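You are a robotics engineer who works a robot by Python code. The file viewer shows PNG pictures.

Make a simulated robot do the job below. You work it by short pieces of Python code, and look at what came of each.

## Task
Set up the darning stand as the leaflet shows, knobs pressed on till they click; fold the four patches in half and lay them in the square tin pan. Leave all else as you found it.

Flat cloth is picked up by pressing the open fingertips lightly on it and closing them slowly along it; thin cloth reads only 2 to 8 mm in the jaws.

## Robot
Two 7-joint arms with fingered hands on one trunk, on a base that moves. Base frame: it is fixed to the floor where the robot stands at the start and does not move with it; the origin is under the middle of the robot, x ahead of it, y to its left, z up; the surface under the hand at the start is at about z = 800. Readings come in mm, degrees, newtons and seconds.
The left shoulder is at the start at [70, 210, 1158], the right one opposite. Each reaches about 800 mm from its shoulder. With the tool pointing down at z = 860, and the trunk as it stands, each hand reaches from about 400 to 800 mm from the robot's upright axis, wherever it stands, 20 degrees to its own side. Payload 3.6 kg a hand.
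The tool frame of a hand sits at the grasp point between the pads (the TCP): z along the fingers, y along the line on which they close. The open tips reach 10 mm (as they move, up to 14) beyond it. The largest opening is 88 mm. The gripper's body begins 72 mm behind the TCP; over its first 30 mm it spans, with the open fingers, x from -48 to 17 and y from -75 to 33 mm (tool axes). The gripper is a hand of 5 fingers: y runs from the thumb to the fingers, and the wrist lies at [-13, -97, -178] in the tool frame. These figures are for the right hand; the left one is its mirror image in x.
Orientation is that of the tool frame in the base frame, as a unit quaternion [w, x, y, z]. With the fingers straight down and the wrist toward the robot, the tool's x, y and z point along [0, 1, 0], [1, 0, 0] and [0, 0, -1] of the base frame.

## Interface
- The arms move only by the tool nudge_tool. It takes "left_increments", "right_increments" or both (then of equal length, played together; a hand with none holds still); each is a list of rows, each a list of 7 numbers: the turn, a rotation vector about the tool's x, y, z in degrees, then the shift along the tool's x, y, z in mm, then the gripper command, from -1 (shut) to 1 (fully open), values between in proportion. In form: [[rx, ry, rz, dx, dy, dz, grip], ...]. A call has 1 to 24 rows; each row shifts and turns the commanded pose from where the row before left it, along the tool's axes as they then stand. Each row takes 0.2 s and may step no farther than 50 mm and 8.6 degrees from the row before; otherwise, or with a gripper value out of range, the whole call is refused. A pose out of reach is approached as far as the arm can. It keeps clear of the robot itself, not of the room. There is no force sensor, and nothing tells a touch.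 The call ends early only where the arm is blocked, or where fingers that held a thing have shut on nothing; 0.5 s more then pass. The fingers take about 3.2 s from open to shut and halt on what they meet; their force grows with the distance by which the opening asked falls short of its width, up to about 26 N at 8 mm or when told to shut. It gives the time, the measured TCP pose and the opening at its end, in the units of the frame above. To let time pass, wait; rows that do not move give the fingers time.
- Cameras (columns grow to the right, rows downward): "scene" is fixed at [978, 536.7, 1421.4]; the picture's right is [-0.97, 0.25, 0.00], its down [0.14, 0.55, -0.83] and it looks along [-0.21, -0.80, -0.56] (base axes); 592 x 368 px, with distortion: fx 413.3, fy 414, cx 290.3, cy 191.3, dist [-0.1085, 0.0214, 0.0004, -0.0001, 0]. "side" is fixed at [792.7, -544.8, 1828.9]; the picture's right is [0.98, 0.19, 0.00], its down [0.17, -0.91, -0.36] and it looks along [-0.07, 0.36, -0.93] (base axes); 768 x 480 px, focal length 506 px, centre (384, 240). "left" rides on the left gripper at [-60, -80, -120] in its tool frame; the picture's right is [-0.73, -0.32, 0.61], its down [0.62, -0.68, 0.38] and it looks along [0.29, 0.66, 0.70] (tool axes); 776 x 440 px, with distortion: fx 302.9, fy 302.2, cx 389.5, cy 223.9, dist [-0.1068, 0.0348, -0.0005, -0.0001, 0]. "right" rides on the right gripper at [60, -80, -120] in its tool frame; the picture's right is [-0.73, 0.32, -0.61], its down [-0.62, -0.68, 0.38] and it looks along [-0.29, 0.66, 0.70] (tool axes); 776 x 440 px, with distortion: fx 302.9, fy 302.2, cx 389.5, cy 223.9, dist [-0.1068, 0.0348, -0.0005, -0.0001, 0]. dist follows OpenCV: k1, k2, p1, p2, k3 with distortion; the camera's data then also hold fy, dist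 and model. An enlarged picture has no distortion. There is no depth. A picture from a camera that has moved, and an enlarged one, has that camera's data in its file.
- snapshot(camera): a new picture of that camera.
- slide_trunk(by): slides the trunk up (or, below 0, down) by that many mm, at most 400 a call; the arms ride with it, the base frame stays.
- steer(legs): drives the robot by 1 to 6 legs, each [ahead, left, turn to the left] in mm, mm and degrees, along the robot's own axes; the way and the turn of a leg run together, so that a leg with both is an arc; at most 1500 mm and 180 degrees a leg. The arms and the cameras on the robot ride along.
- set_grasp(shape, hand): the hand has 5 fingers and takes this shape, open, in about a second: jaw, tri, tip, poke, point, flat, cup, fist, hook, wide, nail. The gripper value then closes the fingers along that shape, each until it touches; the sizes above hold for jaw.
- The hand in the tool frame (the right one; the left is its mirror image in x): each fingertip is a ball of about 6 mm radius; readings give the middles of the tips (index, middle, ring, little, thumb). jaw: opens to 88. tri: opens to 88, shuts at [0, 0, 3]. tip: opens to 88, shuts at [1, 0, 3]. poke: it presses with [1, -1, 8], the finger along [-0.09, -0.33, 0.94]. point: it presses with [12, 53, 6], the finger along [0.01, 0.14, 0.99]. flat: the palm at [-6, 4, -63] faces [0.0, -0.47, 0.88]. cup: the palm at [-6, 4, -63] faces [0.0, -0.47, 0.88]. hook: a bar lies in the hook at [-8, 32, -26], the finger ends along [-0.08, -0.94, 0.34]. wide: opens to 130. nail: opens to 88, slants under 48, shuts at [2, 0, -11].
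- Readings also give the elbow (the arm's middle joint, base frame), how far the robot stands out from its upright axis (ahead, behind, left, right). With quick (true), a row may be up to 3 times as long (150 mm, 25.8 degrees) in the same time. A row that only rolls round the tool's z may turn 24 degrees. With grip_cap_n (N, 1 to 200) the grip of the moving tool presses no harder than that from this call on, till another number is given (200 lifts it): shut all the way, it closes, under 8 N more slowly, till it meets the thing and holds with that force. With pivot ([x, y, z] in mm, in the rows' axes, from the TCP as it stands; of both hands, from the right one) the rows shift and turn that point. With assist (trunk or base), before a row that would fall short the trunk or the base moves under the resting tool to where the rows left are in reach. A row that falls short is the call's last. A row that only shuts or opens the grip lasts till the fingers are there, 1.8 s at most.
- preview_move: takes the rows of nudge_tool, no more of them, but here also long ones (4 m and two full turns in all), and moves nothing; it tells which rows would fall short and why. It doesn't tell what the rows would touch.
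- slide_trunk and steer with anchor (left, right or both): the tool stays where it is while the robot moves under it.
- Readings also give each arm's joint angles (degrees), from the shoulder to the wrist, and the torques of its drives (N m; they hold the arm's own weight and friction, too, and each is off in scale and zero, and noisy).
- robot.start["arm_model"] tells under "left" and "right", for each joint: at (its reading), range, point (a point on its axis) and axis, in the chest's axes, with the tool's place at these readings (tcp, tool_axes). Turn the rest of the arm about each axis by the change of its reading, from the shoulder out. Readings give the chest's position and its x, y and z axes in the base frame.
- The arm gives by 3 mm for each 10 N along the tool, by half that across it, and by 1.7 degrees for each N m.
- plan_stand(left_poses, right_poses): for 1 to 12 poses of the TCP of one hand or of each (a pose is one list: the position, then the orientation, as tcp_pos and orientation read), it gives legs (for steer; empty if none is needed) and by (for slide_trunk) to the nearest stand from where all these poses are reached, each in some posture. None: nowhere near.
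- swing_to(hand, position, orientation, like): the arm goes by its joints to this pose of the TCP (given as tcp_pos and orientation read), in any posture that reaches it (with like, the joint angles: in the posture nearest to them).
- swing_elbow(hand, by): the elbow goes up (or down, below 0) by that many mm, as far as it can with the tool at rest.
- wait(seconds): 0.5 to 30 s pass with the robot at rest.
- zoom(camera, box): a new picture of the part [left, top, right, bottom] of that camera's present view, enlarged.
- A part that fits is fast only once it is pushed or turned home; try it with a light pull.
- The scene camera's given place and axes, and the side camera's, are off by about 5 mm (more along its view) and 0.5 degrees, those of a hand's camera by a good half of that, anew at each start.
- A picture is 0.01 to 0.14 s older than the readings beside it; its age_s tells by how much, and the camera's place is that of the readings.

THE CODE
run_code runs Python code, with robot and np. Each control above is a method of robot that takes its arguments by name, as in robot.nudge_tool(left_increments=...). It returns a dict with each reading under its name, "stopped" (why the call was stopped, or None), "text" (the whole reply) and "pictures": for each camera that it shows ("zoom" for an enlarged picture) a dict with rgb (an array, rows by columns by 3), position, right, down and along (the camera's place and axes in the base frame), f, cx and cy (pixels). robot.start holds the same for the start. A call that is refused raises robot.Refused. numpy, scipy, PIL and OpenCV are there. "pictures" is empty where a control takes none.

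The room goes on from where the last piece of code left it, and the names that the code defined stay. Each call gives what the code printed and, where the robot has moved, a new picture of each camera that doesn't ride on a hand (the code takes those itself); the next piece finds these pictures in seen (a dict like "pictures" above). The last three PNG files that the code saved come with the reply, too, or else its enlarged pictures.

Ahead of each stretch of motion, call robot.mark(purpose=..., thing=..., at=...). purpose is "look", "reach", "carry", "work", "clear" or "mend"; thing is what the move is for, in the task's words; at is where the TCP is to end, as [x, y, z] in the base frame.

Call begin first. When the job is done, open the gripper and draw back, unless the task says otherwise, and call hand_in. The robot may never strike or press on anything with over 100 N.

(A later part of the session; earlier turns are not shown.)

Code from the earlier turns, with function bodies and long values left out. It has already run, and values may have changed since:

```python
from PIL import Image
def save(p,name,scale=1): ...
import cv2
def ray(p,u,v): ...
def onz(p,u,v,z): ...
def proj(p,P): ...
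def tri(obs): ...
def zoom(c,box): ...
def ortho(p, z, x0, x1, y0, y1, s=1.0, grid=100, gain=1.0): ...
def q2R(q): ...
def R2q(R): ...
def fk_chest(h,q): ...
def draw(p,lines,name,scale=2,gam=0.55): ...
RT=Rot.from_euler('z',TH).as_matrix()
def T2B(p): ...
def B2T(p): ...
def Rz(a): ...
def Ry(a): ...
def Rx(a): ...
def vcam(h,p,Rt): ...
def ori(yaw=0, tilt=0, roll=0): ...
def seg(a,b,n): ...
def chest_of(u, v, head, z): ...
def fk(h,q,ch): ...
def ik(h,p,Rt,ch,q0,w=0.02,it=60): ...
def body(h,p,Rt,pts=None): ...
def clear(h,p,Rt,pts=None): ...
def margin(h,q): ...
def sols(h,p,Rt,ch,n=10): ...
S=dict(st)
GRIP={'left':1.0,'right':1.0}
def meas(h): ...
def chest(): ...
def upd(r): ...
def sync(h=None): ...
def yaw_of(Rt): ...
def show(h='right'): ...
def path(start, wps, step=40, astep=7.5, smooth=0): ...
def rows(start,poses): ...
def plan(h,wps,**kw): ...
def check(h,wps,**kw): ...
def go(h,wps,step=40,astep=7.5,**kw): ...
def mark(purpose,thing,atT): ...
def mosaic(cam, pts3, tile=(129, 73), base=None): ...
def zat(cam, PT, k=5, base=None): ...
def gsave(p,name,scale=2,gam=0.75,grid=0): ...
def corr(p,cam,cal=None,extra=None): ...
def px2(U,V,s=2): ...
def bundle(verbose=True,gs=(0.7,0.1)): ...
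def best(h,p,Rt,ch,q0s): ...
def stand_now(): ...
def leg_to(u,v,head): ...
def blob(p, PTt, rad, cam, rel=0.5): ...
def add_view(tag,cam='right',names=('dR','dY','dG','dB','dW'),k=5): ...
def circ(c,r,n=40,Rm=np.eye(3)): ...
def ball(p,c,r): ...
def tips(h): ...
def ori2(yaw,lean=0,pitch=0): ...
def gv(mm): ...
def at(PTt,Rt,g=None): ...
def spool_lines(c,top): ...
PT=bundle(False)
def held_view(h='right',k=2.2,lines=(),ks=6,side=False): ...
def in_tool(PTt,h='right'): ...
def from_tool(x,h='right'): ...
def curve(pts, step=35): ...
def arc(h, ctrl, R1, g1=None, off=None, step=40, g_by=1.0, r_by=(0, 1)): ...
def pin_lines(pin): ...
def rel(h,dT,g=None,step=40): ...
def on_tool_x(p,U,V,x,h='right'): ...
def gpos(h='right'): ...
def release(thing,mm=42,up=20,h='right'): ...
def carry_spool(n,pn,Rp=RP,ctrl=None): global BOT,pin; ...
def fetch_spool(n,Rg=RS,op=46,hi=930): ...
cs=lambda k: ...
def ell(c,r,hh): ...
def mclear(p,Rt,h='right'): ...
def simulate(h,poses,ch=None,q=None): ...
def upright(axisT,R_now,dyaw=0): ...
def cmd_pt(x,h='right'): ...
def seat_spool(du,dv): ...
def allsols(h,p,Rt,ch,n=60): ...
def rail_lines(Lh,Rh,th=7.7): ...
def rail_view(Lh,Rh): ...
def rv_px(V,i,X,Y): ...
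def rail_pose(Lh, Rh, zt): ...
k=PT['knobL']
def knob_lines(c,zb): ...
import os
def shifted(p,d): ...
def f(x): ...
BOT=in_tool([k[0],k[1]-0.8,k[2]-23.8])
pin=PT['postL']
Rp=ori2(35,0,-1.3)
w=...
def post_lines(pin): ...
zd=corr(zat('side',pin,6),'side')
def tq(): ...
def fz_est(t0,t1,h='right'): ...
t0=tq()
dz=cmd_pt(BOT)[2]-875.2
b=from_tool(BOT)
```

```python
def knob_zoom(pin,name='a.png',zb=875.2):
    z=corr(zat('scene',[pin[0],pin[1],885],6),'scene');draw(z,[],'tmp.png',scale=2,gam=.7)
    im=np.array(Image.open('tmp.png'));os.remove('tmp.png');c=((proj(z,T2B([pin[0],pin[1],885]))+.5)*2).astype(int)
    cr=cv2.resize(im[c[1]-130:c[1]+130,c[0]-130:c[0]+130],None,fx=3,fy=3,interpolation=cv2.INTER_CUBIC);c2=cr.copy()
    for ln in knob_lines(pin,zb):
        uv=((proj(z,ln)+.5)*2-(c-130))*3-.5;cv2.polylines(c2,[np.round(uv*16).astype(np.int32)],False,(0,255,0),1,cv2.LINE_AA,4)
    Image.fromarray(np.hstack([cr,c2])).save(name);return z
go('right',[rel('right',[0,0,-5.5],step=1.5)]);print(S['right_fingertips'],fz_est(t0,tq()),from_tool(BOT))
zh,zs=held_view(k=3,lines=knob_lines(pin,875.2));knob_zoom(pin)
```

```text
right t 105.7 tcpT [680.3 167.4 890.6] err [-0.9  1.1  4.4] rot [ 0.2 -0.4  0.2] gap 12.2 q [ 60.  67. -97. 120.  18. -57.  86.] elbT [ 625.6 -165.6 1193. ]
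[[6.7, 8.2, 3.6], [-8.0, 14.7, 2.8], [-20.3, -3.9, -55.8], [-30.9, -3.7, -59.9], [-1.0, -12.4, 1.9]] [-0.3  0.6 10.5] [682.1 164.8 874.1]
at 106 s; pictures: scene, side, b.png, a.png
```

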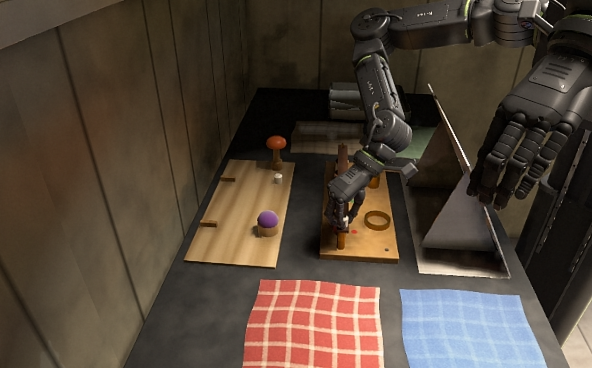

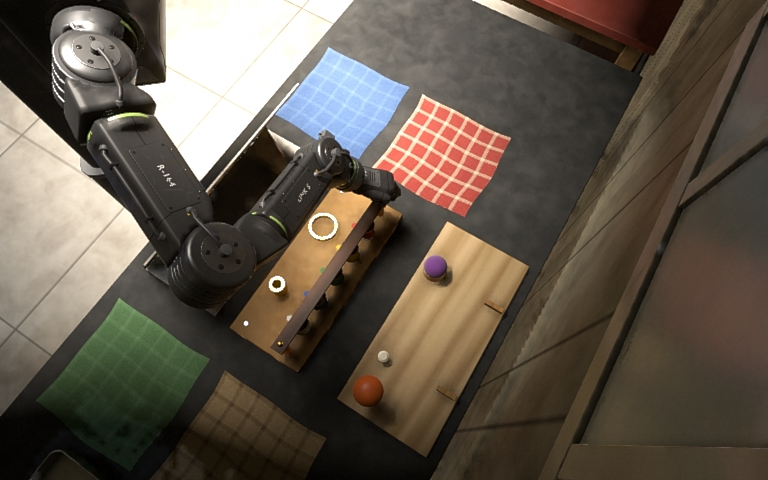

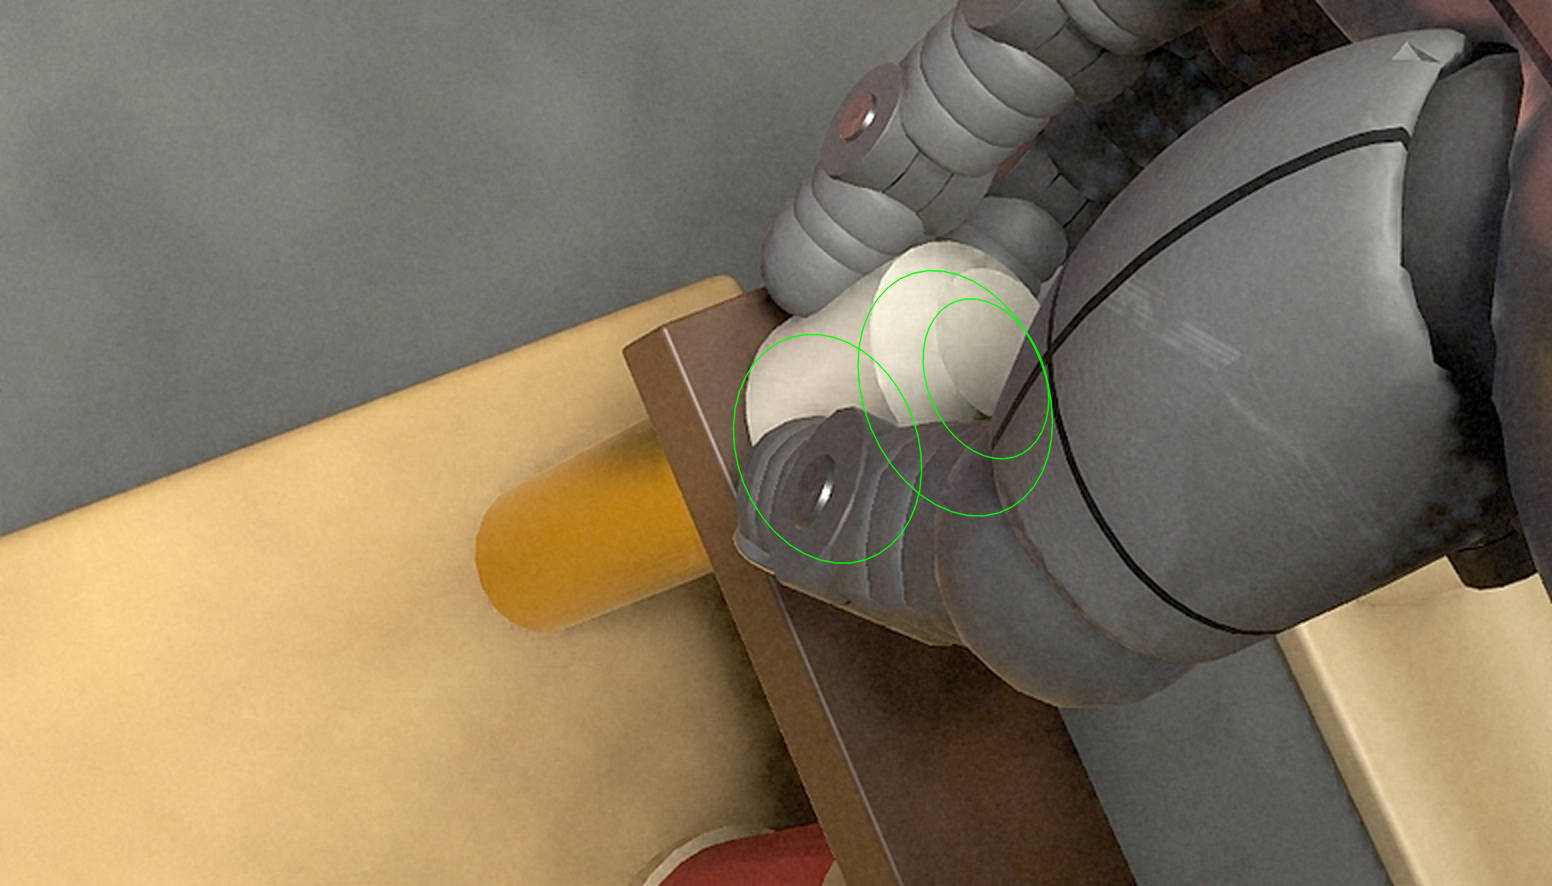

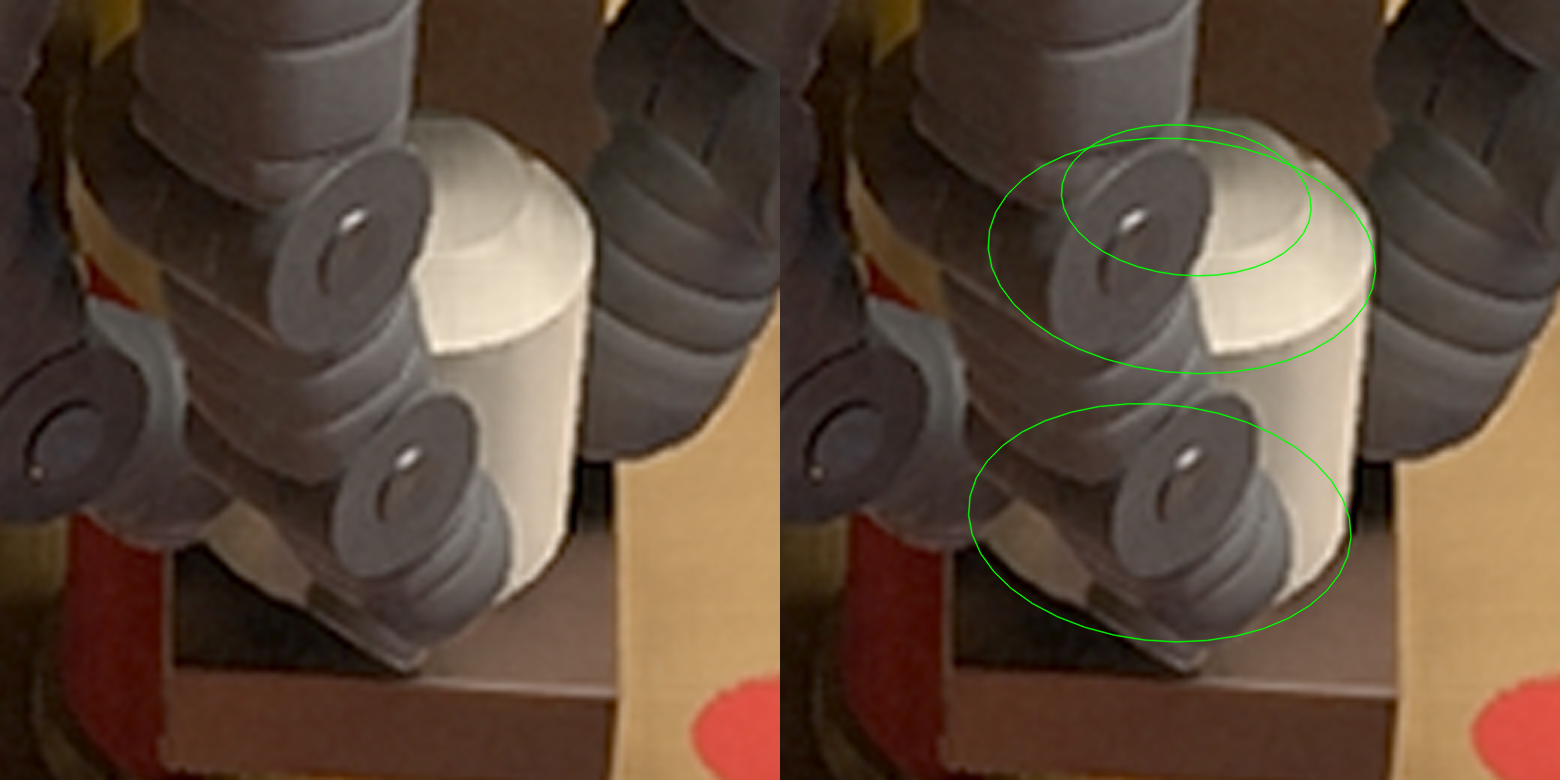

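```python
go('right',[rel('right',[0,0,-5],step=1.7)],grip_cap_n=26);print(S['right_fingertips'],fz_est(t0,tq()),from_tool(BOT))
zh,zs=held_view(k=3,lines=knob_lines(pin,875.2));knob_zoom(pin)
```

```text
right t 106.9 tcpT [679.  171.9 885.9] err [-2.2  5.6  4.7] rot [ 0.4 -0.4  0.4] gap 9.0 q [ 59.  67. -97. 119.  17. -57.  87.] elbT [ 626.4 -162.1 1190. ]
[[3.9, 2.8, 1.4], [-9.1, 12.8, 3.0], [-20.3, -3.9, -55.8], [-30.9, -3.7, -59.9], [2.5, -5.2, -0.1]] [-2.2  9.7  8.8] [680.8 169.4 869.3]
at 107 s; pictures: scene, side, b.png, a.png
```

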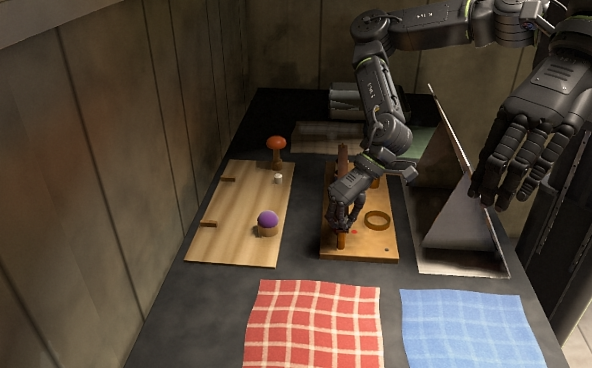

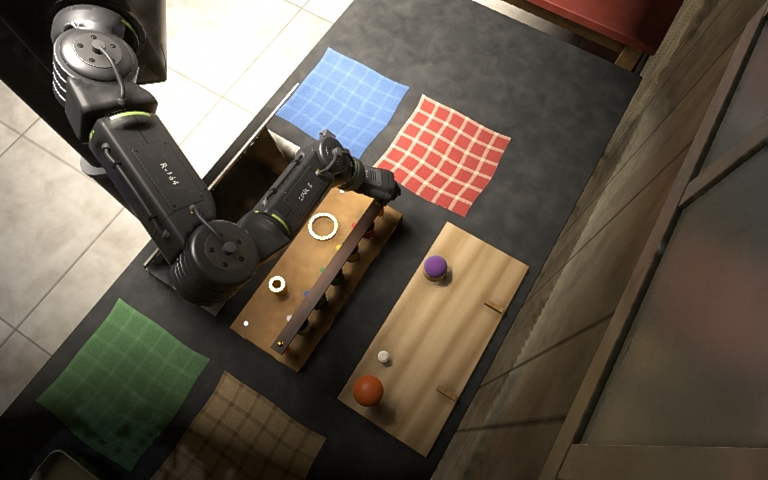

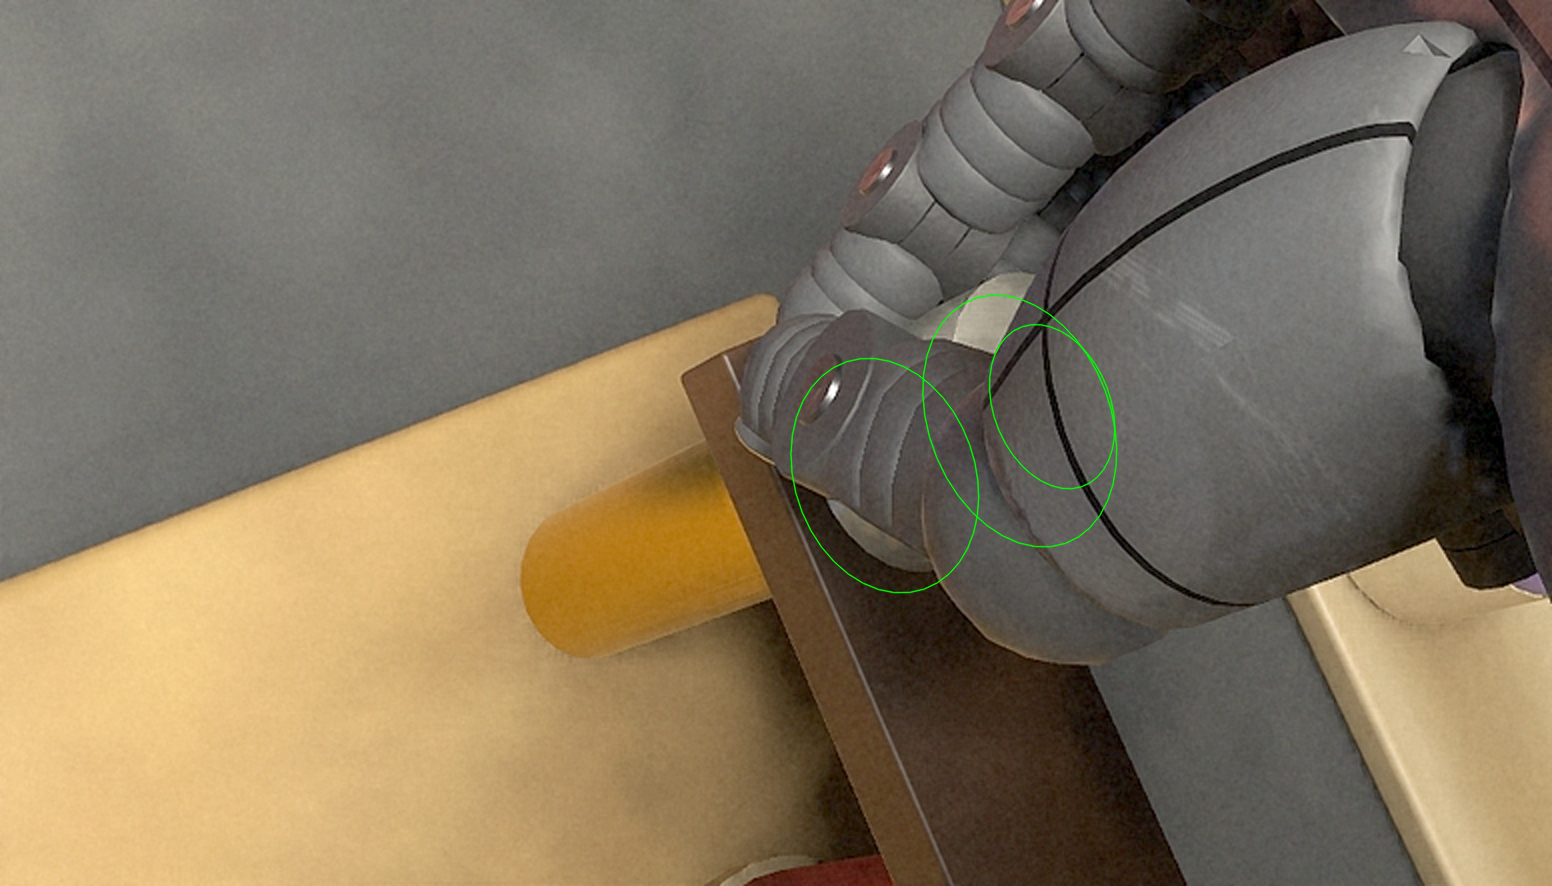

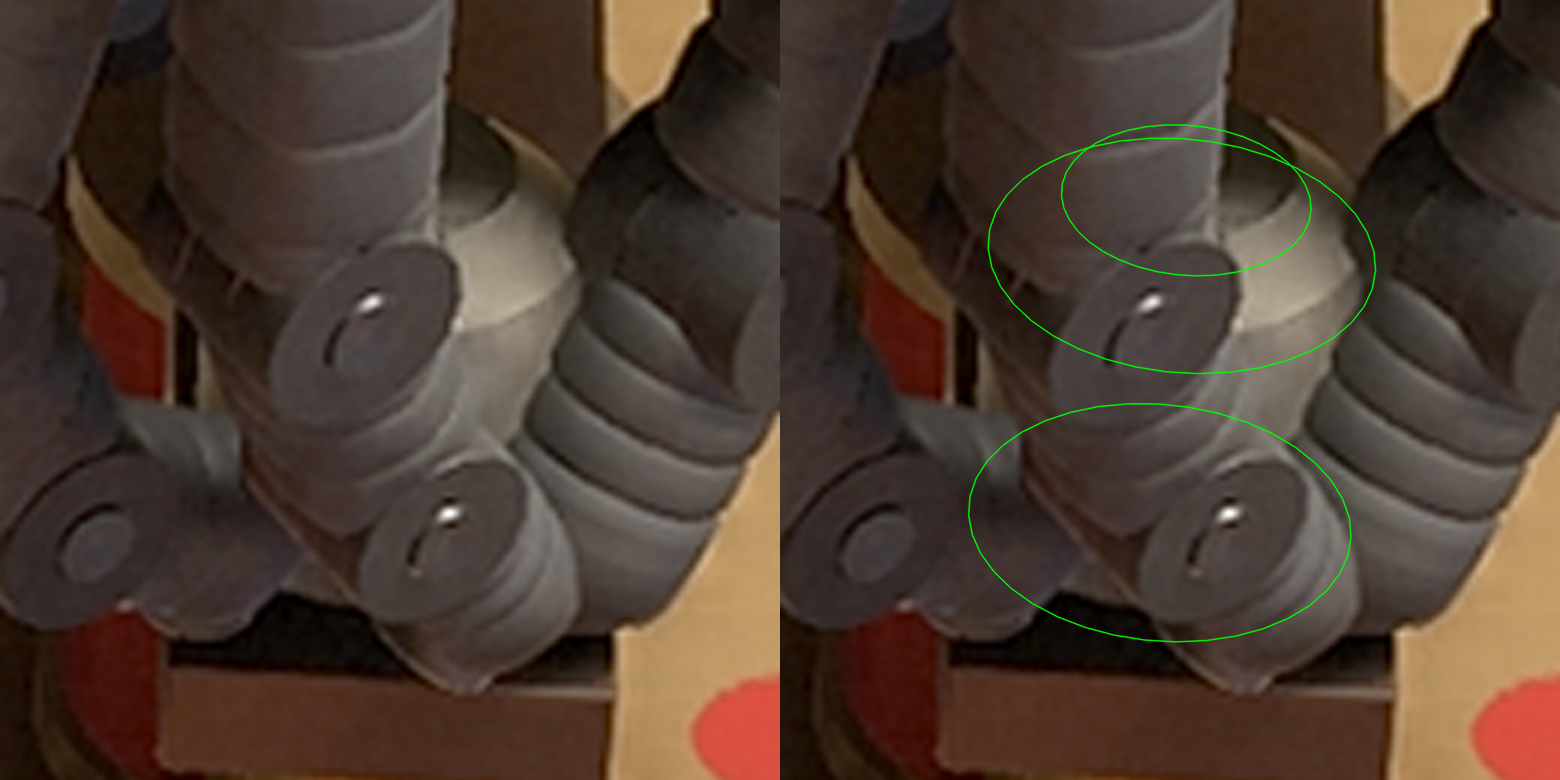

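```python
mark('mend','knob',[pin[0],pin[1],925])
go('right',[rel('right',[-1.5,4,4.2],gv(20)),rel('right',[-1.5,4,4.2],gv(36))])
PK=np.array([1,-1,8.]);Rk=ori2(45,0,-10)
print('finger dir',B2T(Rk@[-0.09,-0.33,0.94]))
Rk=ori2(45,0,-10) if abs((ori2(45,0,-10)@[-0.09,-0.33,0.94])[2])>abs((ori2(45,0,10)@[-0.09,-0.33,0.94])[2]) else ori2(45,0,10)
print('finger dir',(RT.T@Rk@[-0.09,-0.33,0.94]).round(2).tolist())
w=[rel('right',[0,-2,24],step=12),(at([pin[0],pin[1],925],Rk,PK),Rk,gv(36),15)]
check('right',w);go('right',w)
knob_zoom(pin)
zd=corr(zat('side',pin,6),'side');draw(zd,knob_lines(pin,875.2),'c.png')
```

```text
right t 108.7 tcpT [679.5 170.2 884.5] err [-0.3 -0.1 -0.9] rot [ 0.  -0.3  0.2] gap 37.1 q [ 59.  66. -97. 119.  17. -57.  87.] elbT [ 626.  -161.2 1189. ]
finger dir [-0.1 -0.2 -1. ]
finger dir [-0.05, -0.18, -0.98]
5 rows {'clear': 69, 'margin': 18, 'err': np.float64(0.0), 'q': array([ 61.,  76., -96., 126.,  11., -48.,  82.]), 'elbow': array([ 613., -200., 1215.]), 'mush': 316}
every row is in reach
right t 110.3 tcpT [682.6 163.5 932. ] err [-0.5  0.5 -1.1] rot [-0.3 -0.  -0.1] gap 36.7 q [ 60.  75. -95. 127.  10. -49.  82.] elbT [ 612.2 -200.7 1214. ]
at 110 s; pictures: scene, side, a.png, c.png
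```

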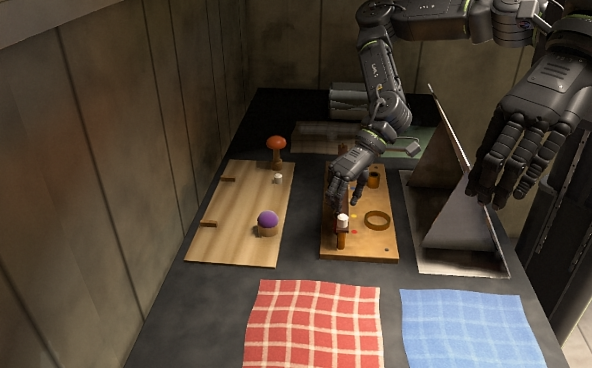

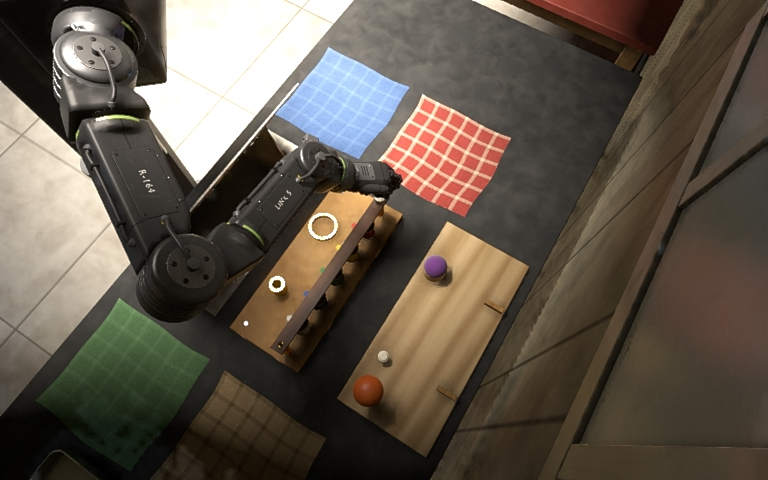

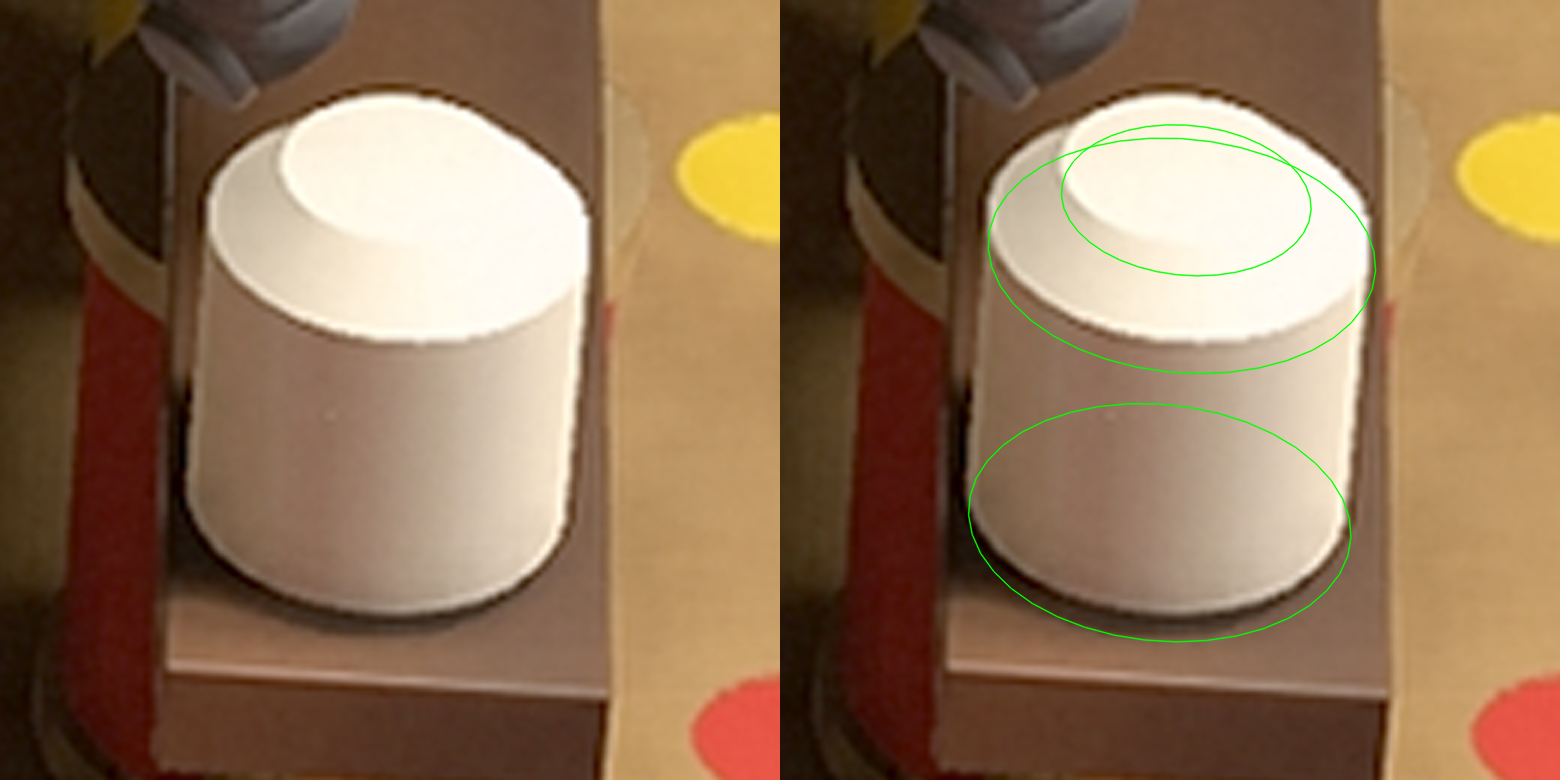

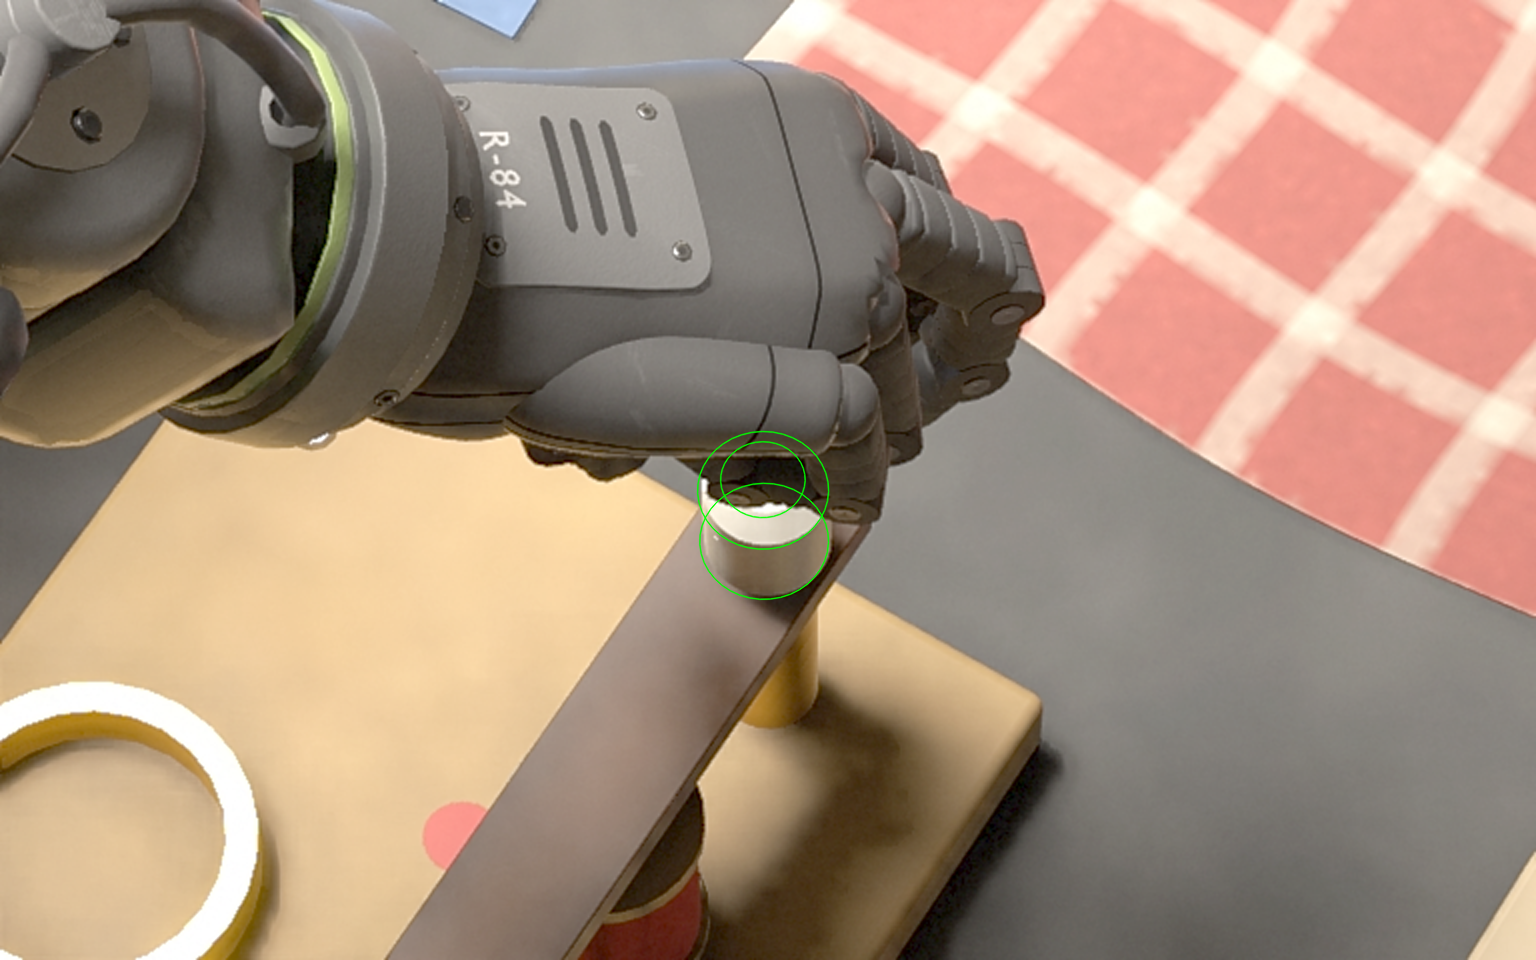

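```python
mark('work','knob',B2T(at([pin[0],pin[1],902],Rk,PK)))
r=upd(robot.set_grasp(shape='poke',hand='right'));GRIP['right']=1.0;print(S['right_fingertips'],S['right_finger_gap']);show('right')
t0=tq()
go('right',[(at([pin[0],pin[1]+.5,909],Rk,PK),Rk,1,8)]);print(S['right_fingertips'])
knob_zoom(pin);zh=corr(zat('right',[pin[0],pin[1],900],3),'right');draw(zh,knob_lines(pin,877.4),'b.png')
```

```text
[[1.0, 4.9, 3.9], [-7.9, -2.7, -35.0], [-20.8, -7.1, -44.0], [-31.7, -6.8, -47.0], [9.3, 1.8, -33.1]] 0.0
right t 111.9 tcpT [682.4 163.4 932. ] err [-0.8  0.3 -1.1] rot [-0.1 -0.  -0.2] gap 0.0 q [ 60.  75. -95. 127.  10. -49.  82.] elbT [ 611.2 -201.1 1214. ]
right t 113.0 tcpT [683.3 163.4 916.5] err [ 0.1 -0.1 -0.6] rot [-0.1 -0.  -0.2] gap 0.0 q [ 58.  74. -95. 125.   8. -48.  84.] elbT [ 613.  -197.2 1207. ]
[[2.7, 0.5, 2.7], [-8.3, -2.3, -40.1], [-21.3, -6.1, -46.5], [-31.0, -6.4, -52.7], [4.5, -3.5, -34.6]]
at 113 s; pictures: scene, side, a.png, b.png
```

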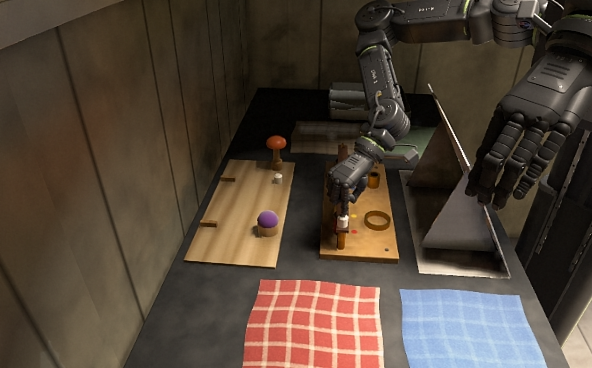

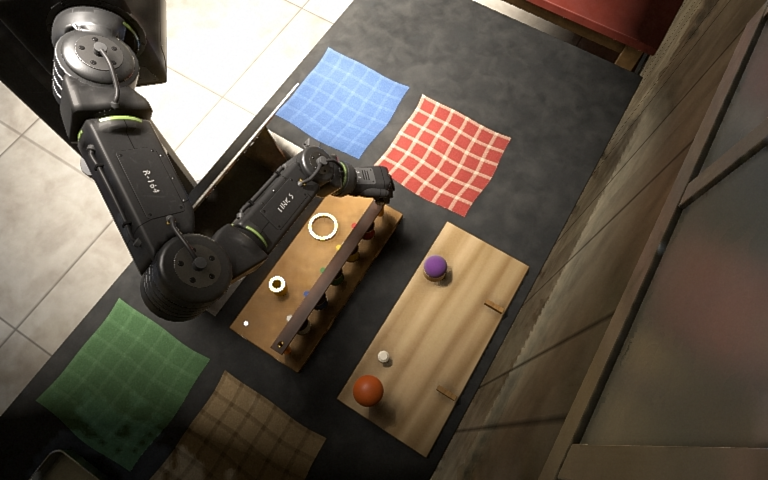

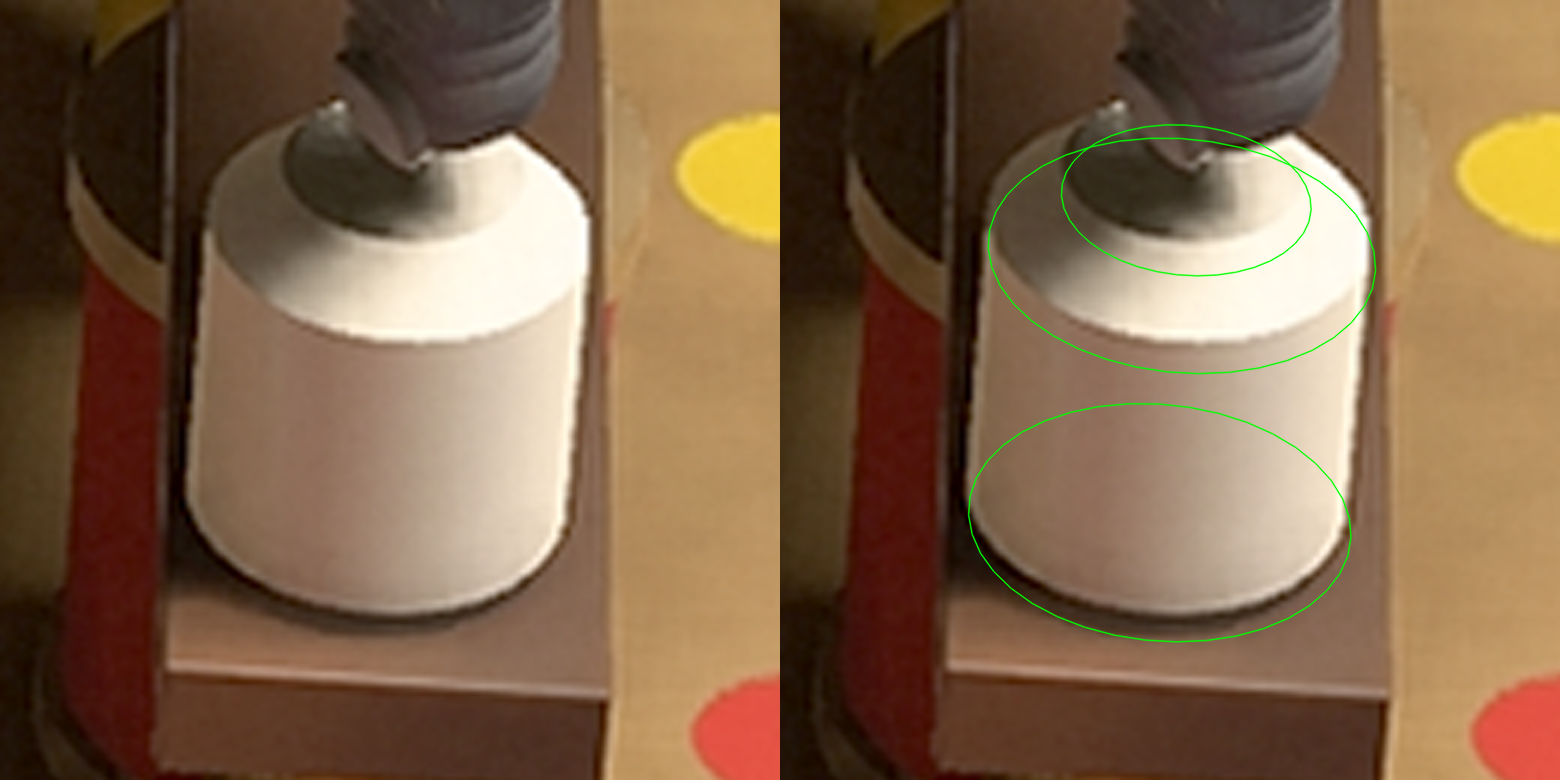

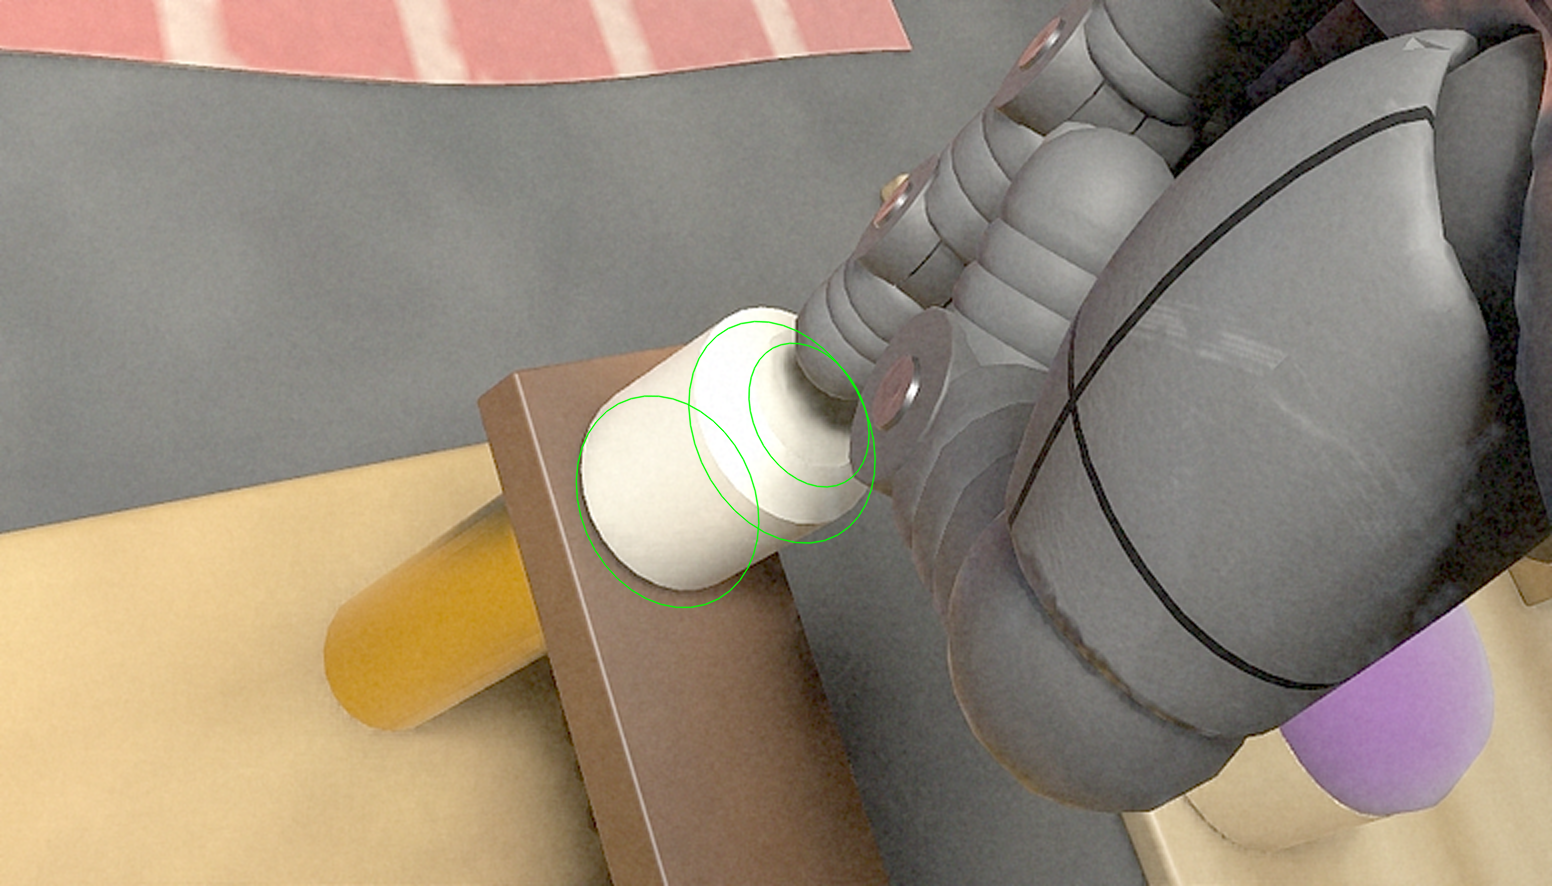

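```python
t0=tq()
go('right',[(at([pin[0]+1.4,pin[1],905],Rk,PK),Rk,1,5),(at([pin[0]+1.4,pin[1],895],Rk,PK),Rk,1,2)]);print(S['right_fingertips'],fz_est(t0,tq()))
knob_zoom(pin)
```

```text
right t 114.5 tcpT [683.4 165.2 910.2] err [-1.2  2.2  7.1] rot [ 0.3 -0.4 -0.2] gap 0.0 q [ 57.  73. -95. 123.   6. -47.  85.] elbT [ 613.8 -193.7 1203. ]
[[1.4, 1.0, 3.5], [-8.3, -2.3, -40.1], [-21.3, -6.1, -46.5], [-31.0, -6.4, -52.7], [4.5, -3.5, -34.6]] [ 0.8  1.  16.8]
at 114 s; pictures: scene, side, a.png
```

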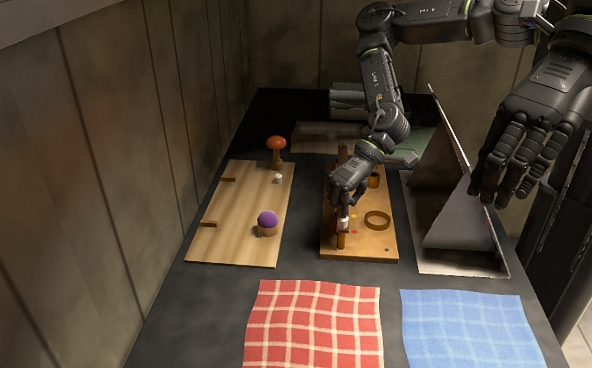

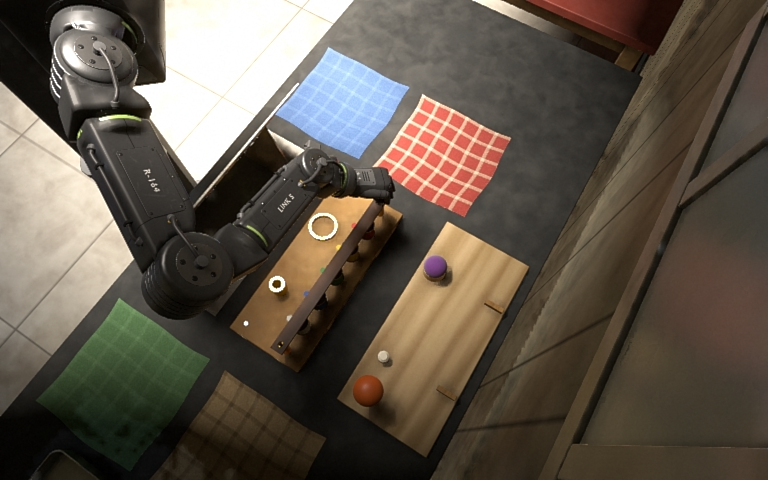

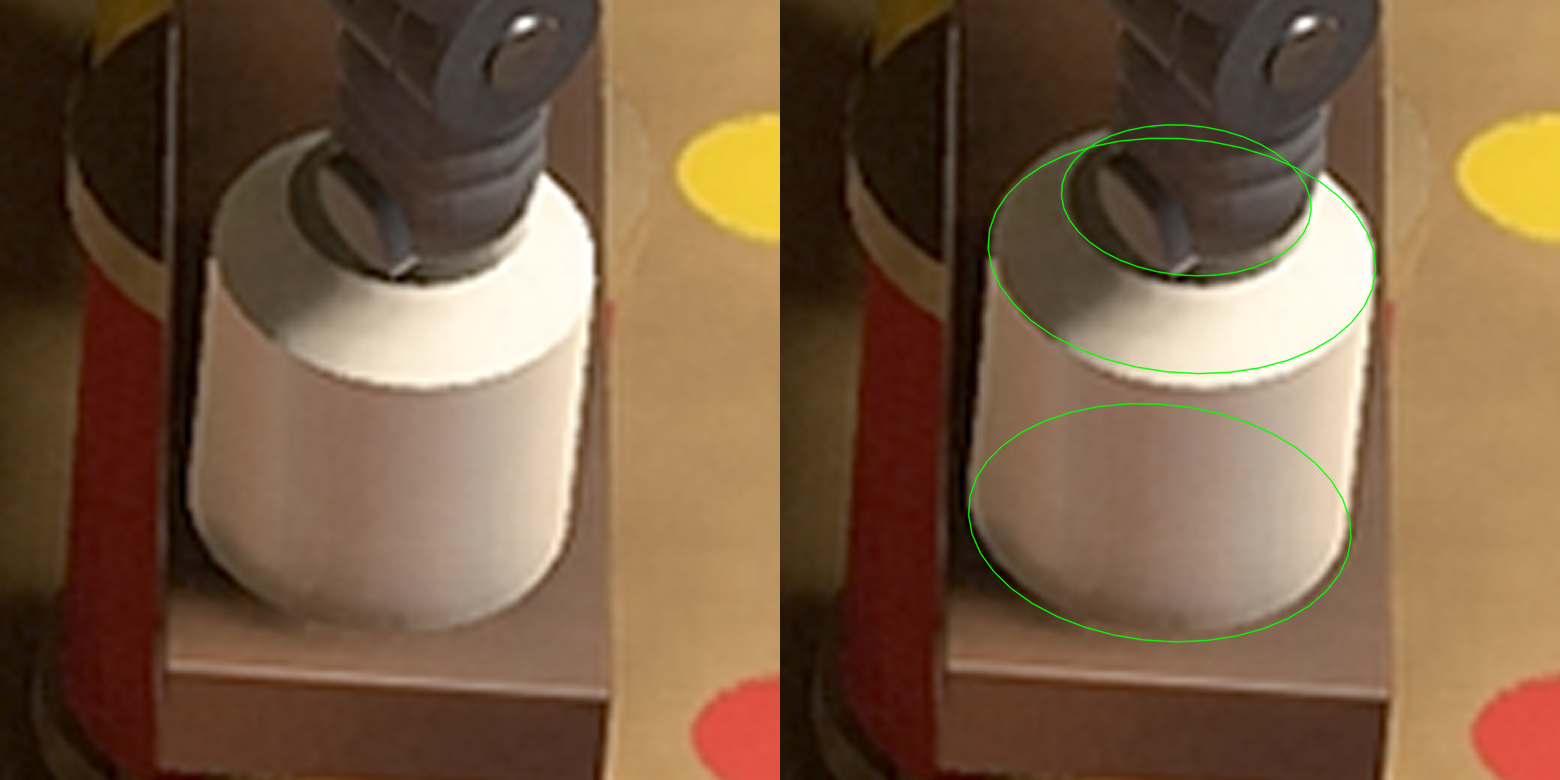

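```python
go('right',[(at([pin[0]+2.2,pin[1]-2.5,889],Rk,PK),Rk,1,1.7)]);print(S['right_fingertips'],fz_est(t0,tq()))
knob_zoom(pin)
```

```text
right t 115.5 tcpT [683.6 164.5 909.8] err [-1.8  3.9 12.7] rot [ 0.8 -0.5  0.1] gap 0.0 q [ 56.  74. -95. 123.   5. -46.  86.] elbT [ 612.3 -195.3 1203. ]
[[2.0, 0.4, 2.6], [-8.3, -2.3, -40.1], [-21.3, -6.1, -46.5], [-31.0, -6.4, -52.7], [4.5, -3.5, -34.6]] [ 0.2  5.2 28.8]
at 116 s; pictures: scene, side, a.png
```

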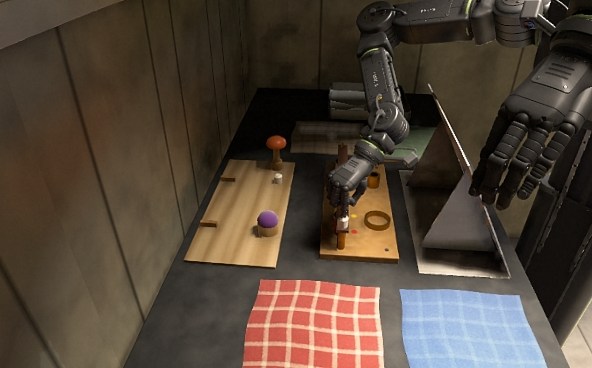

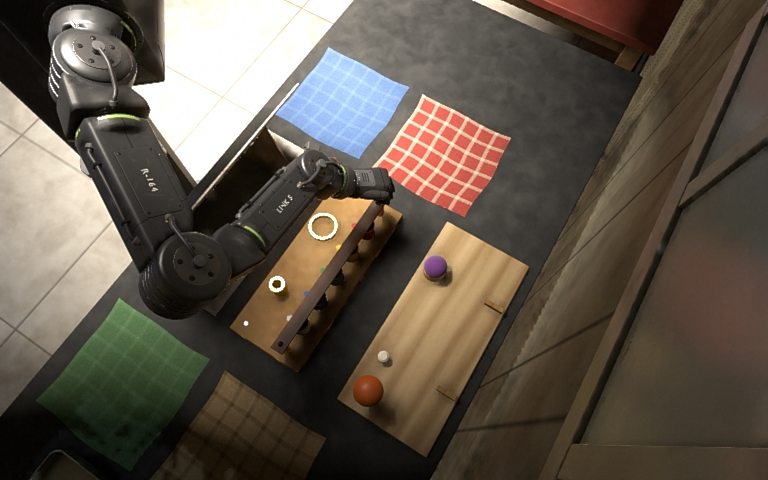

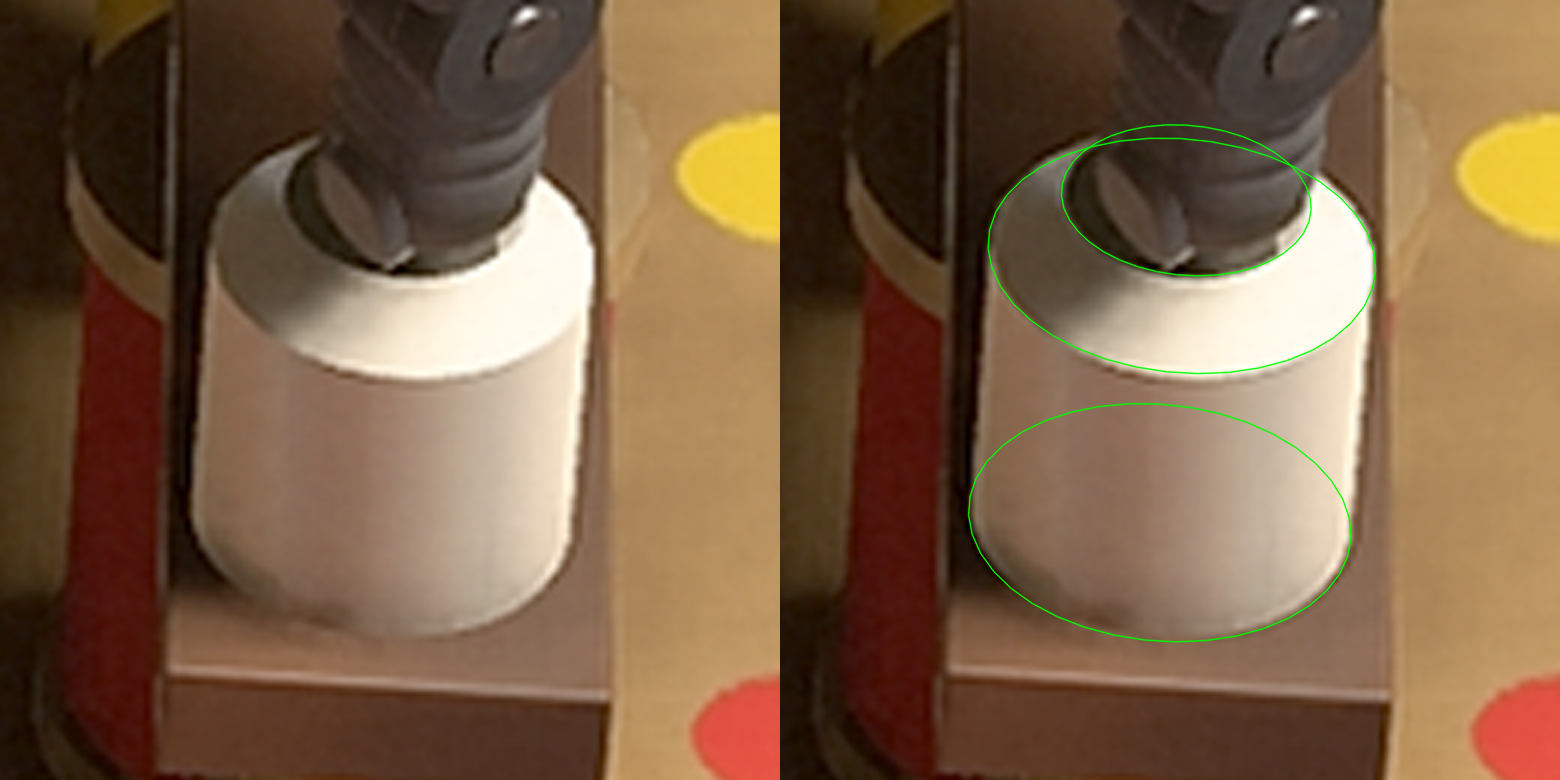

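```python
mark('work','knob',[pin[0],pin[1],925])
Rt_=ori2(40,0,-1.3)
go('right',[(at([pin[0]+.5,pin[1],906],Rk,PK),Rk,1,5),(at([pin[0],pin[1],922],Rt_),Rt_,1,12)])
knob_zoom(pin)
```

```text
right t 117.3 tcpT [682.8 164.7 923.7] err [ 0.1  0.7 -0.8] rot [-0.1  0.1 -0.1] gap 0.0 q [ 65.  72. -97. 124.  25. -55.  78.] elbT [ 622.7 -180.6 1212. ]
at 117 s; pictures: scene, side, a.png
```

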